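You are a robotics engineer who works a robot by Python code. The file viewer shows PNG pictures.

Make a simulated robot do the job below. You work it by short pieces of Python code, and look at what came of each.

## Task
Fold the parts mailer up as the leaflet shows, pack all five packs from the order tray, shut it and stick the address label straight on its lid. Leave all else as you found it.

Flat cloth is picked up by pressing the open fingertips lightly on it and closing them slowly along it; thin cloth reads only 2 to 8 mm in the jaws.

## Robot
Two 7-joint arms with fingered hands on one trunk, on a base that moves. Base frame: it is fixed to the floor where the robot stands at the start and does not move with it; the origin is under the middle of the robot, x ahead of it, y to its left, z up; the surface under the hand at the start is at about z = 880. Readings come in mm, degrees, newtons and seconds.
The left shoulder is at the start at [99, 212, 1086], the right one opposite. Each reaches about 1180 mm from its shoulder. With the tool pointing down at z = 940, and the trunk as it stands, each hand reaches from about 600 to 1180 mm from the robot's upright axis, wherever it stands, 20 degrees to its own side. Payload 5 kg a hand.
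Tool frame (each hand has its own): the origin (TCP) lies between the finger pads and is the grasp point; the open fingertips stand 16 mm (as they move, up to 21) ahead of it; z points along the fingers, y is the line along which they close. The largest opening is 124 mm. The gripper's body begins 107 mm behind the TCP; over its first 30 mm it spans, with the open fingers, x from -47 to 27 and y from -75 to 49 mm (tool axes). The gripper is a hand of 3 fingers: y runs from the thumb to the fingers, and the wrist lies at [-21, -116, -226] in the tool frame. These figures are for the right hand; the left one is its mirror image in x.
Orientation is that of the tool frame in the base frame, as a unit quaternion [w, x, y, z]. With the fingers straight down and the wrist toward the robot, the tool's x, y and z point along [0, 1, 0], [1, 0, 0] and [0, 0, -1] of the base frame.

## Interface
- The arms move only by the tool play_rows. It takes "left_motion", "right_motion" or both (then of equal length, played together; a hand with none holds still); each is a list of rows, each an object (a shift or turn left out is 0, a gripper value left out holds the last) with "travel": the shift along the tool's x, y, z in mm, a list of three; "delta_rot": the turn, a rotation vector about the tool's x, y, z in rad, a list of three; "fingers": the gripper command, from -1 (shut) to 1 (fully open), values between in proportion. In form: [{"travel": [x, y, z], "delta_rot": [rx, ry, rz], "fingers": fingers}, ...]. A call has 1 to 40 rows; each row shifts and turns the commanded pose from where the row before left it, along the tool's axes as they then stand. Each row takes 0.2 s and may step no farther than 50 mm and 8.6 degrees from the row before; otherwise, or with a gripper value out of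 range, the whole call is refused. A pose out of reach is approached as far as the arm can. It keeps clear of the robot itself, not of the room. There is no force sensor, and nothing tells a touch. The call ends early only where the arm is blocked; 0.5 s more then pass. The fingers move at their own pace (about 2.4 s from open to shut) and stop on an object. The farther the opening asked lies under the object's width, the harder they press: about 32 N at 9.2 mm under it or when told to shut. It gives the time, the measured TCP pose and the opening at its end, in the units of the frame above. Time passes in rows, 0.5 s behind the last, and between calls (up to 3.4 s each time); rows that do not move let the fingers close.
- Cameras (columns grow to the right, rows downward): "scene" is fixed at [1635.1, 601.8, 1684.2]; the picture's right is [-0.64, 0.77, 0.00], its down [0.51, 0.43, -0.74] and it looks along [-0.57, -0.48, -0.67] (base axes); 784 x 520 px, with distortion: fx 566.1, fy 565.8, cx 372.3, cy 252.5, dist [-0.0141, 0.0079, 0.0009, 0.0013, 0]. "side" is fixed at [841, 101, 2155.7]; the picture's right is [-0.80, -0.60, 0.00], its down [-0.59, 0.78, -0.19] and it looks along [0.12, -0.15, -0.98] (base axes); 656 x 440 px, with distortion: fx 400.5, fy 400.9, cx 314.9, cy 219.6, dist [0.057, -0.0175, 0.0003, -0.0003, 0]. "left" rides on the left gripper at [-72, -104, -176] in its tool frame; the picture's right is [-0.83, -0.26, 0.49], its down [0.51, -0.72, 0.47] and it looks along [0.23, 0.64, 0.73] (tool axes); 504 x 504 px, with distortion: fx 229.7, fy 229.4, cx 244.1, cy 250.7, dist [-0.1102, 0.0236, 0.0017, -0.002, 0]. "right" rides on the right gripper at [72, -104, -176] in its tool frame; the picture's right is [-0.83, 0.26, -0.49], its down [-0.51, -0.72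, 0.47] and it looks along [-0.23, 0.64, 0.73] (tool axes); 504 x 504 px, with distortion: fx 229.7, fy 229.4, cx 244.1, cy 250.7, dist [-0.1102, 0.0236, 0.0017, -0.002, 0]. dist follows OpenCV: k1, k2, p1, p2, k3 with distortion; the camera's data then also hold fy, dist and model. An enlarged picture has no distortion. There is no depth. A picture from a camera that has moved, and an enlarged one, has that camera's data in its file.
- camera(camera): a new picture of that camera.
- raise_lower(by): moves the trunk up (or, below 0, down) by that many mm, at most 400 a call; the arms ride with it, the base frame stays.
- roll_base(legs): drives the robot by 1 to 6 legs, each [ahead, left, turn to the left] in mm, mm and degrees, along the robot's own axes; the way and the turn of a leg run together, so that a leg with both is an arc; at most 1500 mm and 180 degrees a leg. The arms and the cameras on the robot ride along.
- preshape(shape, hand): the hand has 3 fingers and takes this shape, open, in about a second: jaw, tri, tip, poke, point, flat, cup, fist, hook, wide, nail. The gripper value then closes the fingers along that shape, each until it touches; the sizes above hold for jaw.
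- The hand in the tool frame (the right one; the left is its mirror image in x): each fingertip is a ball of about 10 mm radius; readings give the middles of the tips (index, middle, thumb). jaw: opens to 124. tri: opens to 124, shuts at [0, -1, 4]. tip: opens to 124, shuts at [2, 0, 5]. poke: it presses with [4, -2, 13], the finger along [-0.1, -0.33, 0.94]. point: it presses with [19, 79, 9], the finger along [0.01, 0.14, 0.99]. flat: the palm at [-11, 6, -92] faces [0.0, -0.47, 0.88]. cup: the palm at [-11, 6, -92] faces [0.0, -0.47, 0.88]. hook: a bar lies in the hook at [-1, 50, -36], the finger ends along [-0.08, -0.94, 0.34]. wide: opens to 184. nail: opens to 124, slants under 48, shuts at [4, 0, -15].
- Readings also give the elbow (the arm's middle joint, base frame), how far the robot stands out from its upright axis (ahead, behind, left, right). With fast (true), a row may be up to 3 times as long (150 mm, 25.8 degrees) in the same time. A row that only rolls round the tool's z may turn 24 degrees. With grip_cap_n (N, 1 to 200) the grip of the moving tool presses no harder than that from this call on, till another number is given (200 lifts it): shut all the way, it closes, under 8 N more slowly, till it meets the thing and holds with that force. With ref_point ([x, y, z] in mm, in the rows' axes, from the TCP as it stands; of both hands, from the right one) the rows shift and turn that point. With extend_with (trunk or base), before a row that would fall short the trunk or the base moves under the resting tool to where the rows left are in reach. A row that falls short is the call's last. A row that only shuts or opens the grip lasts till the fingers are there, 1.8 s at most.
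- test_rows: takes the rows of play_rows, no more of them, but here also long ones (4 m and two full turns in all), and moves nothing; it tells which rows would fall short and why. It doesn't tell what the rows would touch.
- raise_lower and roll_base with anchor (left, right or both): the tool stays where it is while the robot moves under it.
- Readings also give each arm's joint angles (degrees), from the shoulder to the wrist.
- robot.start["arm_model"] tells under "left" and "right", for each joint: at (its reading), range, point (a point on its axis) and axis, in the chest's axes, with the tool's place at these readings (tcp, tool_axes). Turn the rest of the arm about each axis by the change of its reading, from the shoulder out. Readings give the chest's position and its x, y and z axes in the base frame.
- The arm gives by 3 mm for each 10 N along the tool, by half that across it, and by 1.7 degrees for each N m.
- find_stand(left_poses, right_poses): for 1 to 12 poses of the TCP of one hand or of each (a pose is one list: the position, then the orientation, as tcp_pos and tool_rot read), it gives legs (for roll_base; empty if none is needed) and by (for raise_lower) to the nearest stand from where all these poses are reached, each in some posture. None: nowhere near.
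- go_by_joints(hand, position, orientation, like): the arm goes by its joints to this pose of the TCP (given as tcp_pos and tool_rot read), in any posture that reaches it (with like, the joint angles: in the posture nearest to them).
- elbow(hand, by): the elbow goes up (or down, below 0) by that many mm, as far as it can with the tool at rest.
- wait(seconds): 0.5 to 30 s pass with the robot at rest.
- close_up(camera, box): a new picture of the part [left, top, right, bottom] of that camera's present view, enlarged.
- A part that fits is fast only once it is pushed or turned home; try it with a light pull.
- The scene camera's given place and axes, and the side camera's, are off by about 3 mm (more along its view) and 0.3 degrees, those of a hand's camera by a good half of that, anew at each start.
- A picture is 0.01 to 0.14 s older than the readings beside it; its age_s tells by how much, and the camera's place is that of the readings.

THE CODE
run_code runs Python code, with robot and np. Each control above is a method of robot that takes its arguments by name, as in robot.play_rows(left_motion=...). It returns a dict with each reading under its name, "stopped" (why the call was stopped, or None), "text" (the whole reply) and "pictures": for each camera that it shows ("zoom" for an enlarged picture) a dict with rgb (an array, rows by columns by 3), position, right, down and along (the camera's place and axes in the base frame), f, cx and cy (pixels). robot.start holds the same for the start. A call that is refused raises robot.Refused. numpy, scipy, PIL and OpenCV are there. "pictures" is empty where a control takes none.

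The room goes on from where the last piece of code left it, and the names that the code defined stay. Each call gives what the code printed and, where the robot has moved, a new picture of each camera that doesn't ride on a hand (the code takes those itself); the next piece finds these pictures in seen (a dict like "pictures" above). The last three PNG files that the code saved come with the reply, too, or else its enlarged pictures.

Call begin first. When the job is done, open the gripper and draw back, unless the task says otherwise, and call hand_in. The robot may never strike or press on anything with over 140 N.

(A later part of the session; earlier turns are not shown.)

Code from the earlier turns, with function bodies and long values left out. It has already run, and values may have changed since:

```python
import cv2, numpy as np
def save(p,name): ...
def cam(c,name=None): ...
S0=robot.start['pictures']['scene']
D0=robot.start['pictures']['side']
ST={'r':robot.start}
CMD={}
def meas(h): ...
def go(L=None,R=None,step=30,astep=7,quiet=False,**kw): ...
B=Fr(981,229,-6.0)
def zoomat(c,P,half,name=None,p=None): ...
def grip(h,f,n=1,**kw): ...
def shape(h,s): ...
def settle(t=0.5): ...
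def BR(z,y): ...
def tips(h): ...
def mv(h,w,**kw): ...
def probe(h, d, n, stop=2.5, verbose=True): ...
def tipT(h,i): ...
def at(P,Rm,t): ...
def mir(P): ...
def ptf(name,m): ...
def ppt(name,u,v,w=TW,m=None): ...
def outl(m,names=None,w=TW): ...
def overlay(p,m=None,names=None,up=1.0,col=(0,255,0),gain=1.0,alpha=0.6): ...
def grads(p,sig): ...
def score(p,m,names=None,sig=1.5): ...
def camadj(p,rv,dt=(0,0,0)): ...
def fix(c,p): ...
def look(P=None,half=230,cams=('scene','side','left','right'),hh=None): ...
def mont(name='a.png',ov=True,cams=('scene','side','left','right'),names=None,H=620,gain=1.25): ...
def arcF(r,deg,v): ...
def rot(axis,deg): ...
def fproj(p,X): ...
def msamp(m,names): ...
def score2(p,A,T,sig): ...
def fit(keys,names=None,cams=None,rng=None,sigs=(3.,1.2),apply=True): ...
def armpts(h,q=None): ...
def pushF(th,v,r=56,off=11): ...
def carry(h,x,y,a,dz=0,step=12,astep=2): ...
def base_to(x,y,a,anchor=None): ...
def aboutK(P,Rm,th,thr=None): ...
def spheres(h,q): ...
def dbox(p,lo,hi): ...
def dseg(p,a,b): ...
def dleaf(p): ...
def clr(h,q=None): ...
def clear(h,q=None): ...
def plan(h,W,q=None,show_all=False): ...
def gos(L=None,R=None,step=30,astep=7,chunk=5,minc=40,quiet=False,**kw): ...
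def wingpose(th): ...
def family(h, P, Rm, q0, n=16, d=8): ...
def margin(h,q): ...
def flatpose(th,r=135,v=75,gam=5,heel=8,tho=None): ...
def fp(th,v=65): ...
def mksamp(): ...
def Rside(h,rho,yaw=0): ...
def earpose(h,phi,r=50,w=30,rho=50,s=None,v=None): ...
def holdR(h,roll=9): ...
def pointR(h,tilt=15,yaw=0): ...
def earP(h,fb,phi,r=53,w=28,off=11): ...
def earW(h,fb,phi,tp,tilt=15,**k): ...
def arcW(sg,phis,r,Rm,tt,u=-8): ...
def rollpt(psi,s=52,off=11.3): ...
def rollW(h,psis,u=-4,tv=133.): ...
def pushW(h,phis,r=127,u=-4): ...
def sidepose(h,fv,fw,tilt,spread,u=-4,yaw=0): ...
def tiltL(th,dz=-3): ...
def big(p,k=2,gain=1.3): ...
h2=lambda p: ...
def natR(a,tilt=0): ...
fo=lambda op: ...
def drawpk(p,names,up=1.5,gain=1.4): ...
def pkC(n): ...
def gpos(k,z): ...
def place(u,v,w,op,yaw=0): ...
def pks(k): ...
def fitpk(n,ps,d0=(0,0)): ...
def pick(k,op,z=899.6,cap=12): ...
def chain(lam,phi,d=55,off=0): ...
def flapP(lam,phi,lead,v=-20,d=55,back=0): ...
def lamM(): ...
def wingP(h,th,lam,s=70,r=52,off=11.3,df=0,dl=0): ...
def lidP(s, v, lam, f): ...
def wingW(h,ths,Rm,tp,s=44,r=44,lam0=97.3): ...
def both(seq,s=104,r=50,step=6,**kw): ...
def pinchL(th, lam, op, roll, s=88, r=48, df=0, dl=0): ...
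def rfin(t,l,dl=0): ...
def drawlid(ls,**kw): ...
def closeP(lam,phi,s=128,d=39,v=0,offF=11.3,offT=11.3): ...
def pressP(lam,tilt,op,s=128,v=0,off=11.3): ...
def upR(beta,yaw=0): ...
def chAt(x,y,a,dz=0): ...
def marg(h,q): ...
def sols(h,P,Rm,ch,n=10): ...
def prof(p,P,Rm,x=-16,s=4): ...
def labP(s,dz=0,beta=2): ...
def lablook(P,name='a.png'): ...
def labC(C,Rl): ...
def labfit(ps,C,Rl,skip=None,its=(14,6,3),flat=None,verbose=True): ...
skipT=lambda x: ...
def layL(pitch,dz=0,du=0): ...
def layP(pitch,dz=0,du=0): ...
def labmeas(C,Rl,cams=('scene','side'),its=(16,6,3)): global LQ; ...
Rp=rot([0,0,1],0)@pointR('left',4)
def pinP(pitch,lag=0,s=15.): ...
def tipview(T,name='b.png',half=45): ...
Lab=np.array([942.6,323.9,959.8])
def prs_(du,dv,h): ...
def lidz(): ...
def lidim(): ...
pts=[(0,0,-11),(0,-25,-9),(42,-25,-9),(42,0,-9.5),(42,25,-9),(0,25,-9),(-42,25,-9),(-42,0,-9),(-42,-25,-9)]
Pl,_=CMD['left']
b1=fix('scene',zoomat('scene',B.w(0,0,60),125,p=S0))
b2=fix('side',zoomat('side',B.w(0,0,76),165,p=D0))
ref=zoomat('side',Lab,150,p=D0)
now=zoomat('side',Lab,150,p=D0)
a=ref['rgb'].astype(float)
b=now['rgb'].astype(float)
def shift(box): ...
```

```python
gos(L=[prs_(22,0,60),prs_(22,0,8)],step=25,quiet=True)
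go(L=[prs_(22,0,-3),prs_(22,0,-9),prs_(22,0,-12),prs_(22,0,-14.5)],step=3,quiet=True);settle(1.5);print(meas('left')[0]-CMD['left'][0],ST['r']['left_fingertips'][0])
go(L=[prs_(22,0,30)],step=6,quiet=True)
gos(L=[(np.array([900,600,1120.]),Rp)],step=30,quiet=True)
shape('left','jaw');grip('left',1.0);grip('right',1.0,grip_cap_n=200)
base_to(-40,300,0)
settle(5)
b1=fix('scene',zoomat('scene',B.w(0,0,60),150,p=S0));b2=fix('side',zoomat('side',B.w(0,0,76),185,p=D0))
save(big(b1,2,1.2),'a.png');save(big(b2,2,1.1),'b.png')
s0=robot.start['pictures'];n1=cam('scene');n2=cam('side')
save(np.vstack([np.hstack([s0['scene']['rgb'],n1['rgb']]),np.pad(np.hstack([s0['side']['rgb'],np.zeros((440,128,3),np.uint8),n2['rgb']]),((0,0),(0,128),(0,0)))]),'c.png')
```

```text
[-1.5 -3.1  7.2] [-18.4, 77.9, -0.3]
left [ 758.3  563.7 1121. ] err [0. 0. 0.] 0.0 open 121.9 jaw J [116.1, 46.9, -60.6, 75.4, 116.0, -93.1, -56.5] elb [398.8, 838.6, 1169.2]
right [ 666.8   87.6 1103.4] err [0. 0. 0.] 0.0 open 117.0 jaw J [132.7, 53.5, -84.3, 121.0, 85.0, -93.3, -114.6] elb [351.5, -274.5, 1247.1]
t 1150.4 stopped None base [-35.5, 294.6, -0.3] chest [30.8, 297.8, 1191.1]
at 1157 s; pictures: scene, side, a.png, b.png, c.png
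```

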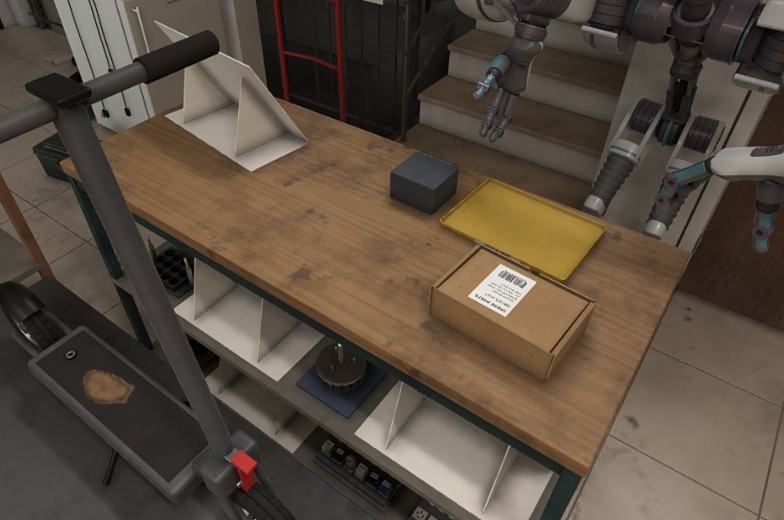

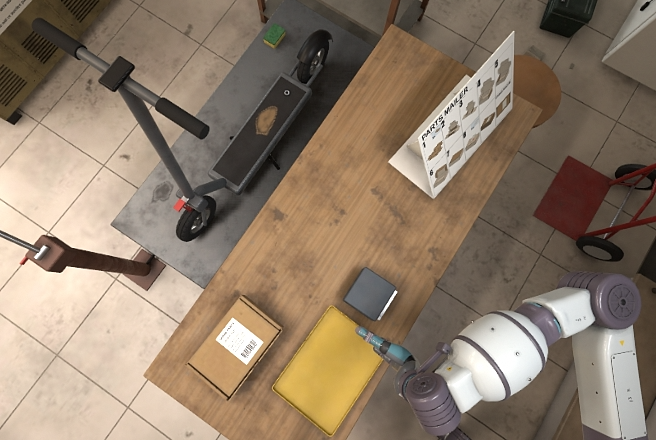

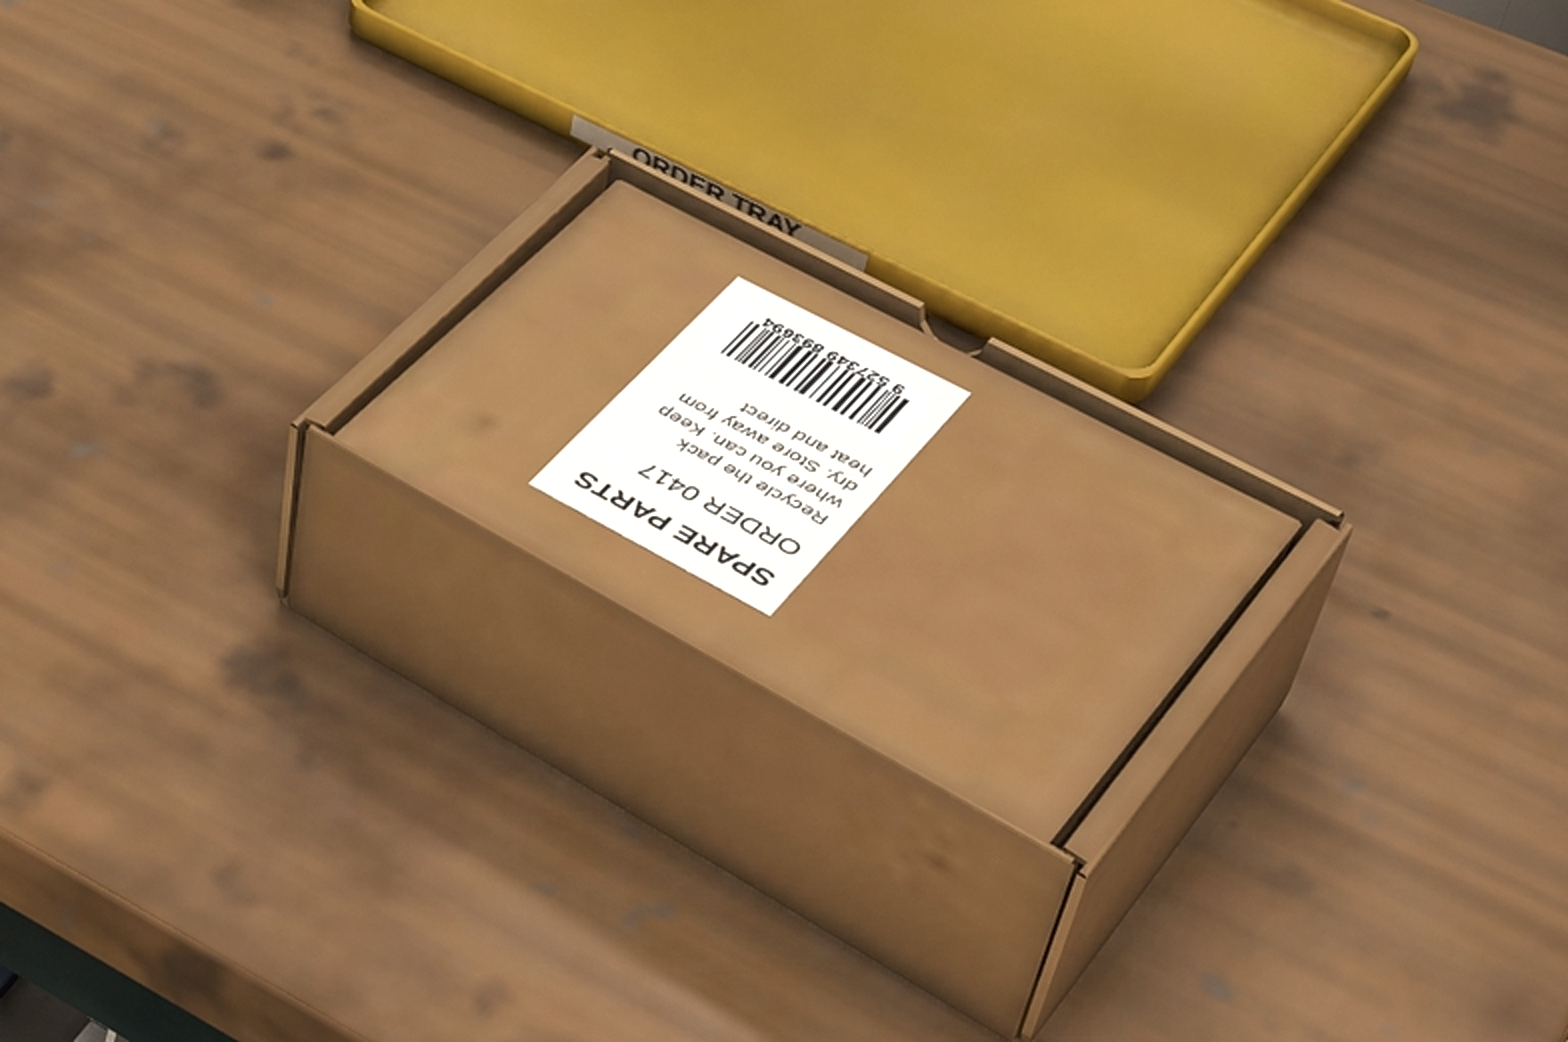

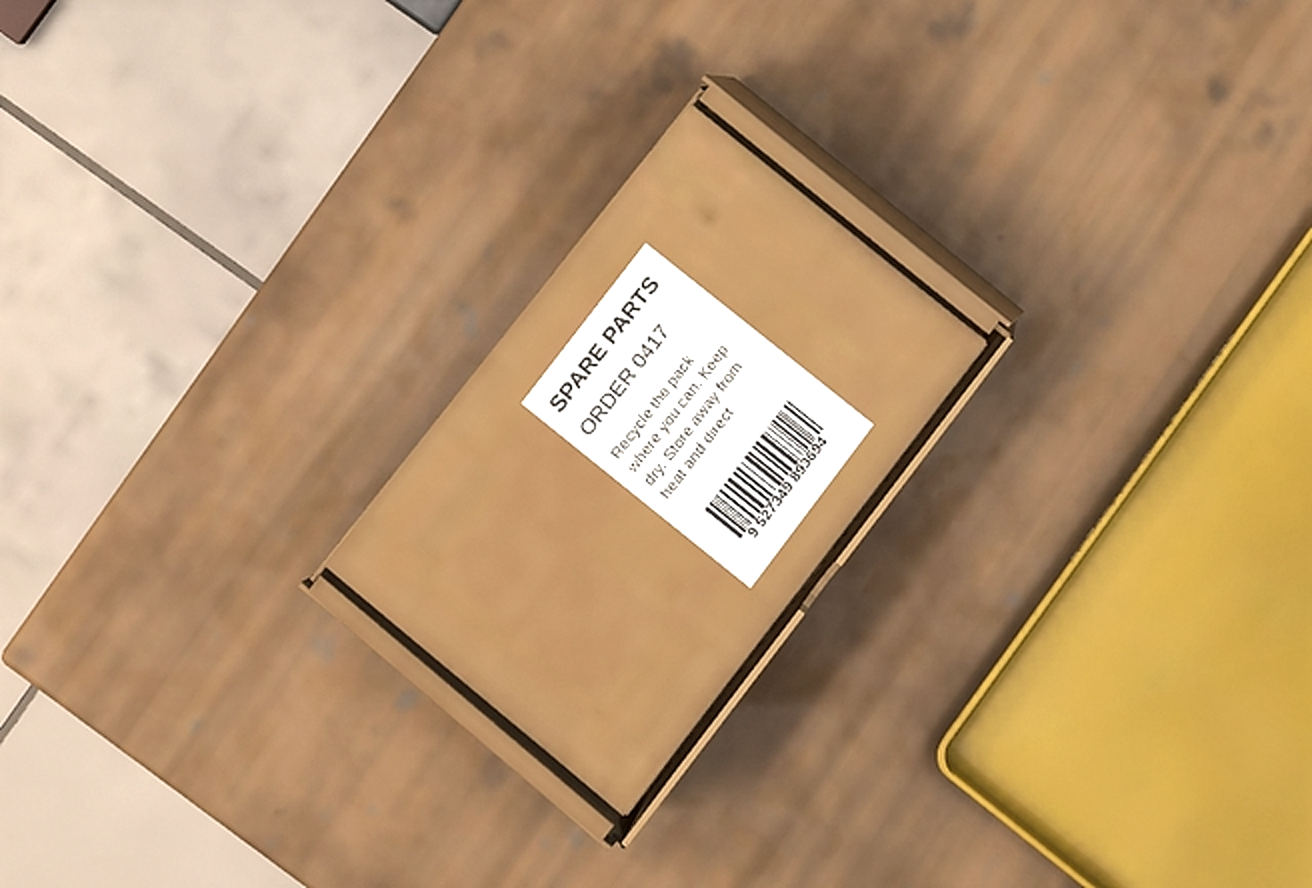

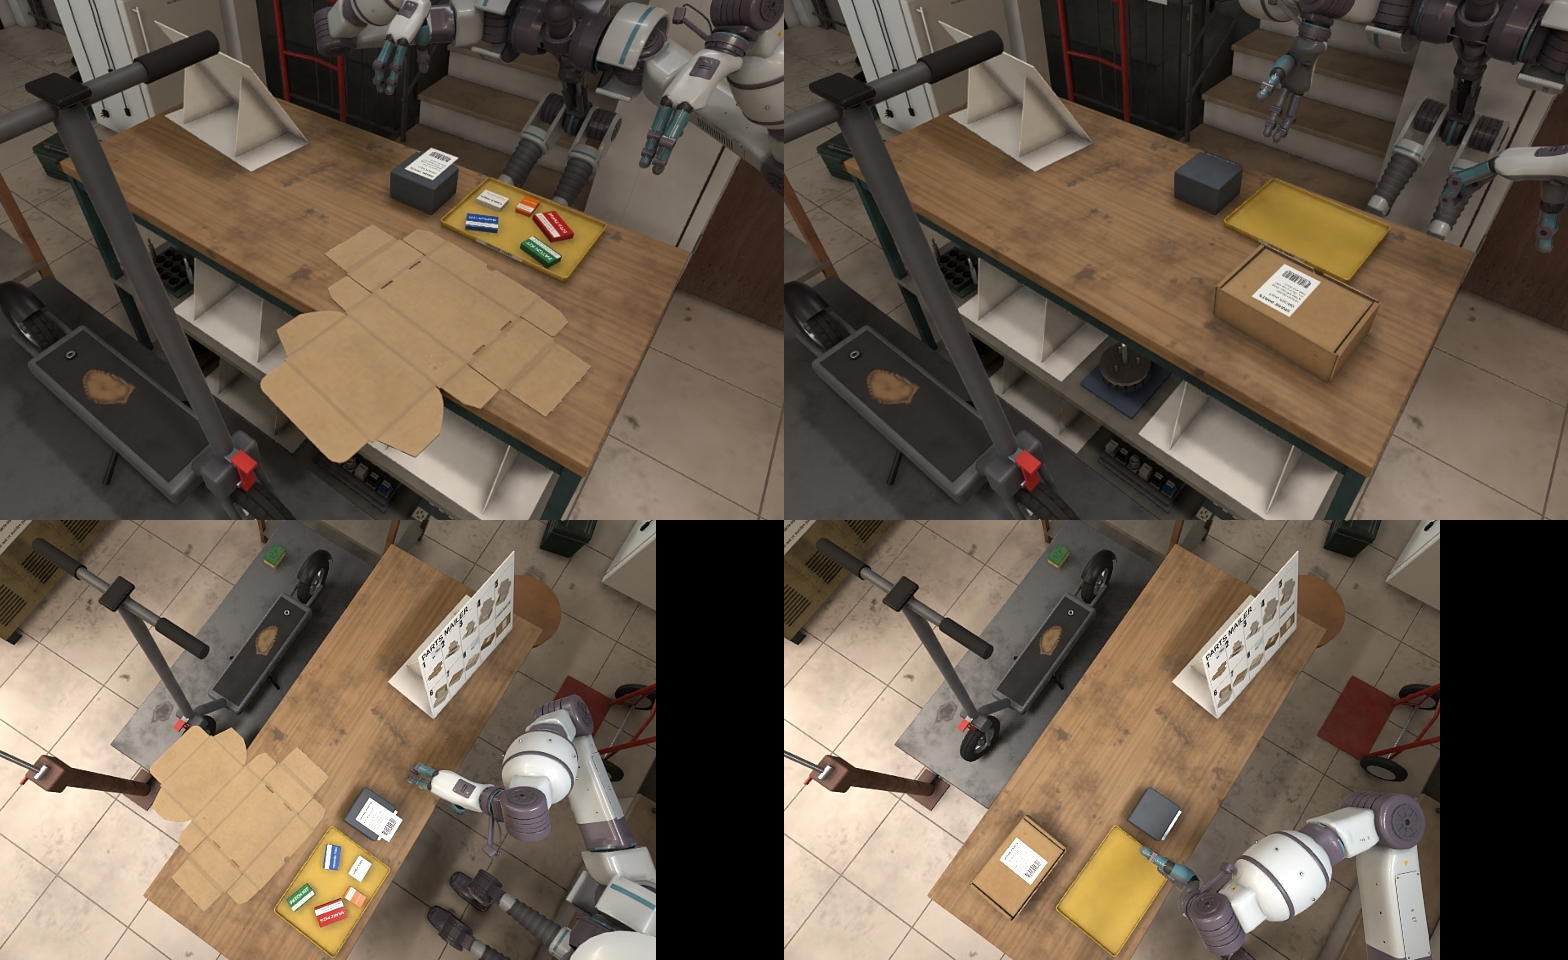

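Request:
hand_in()

```text
Handed in.
```

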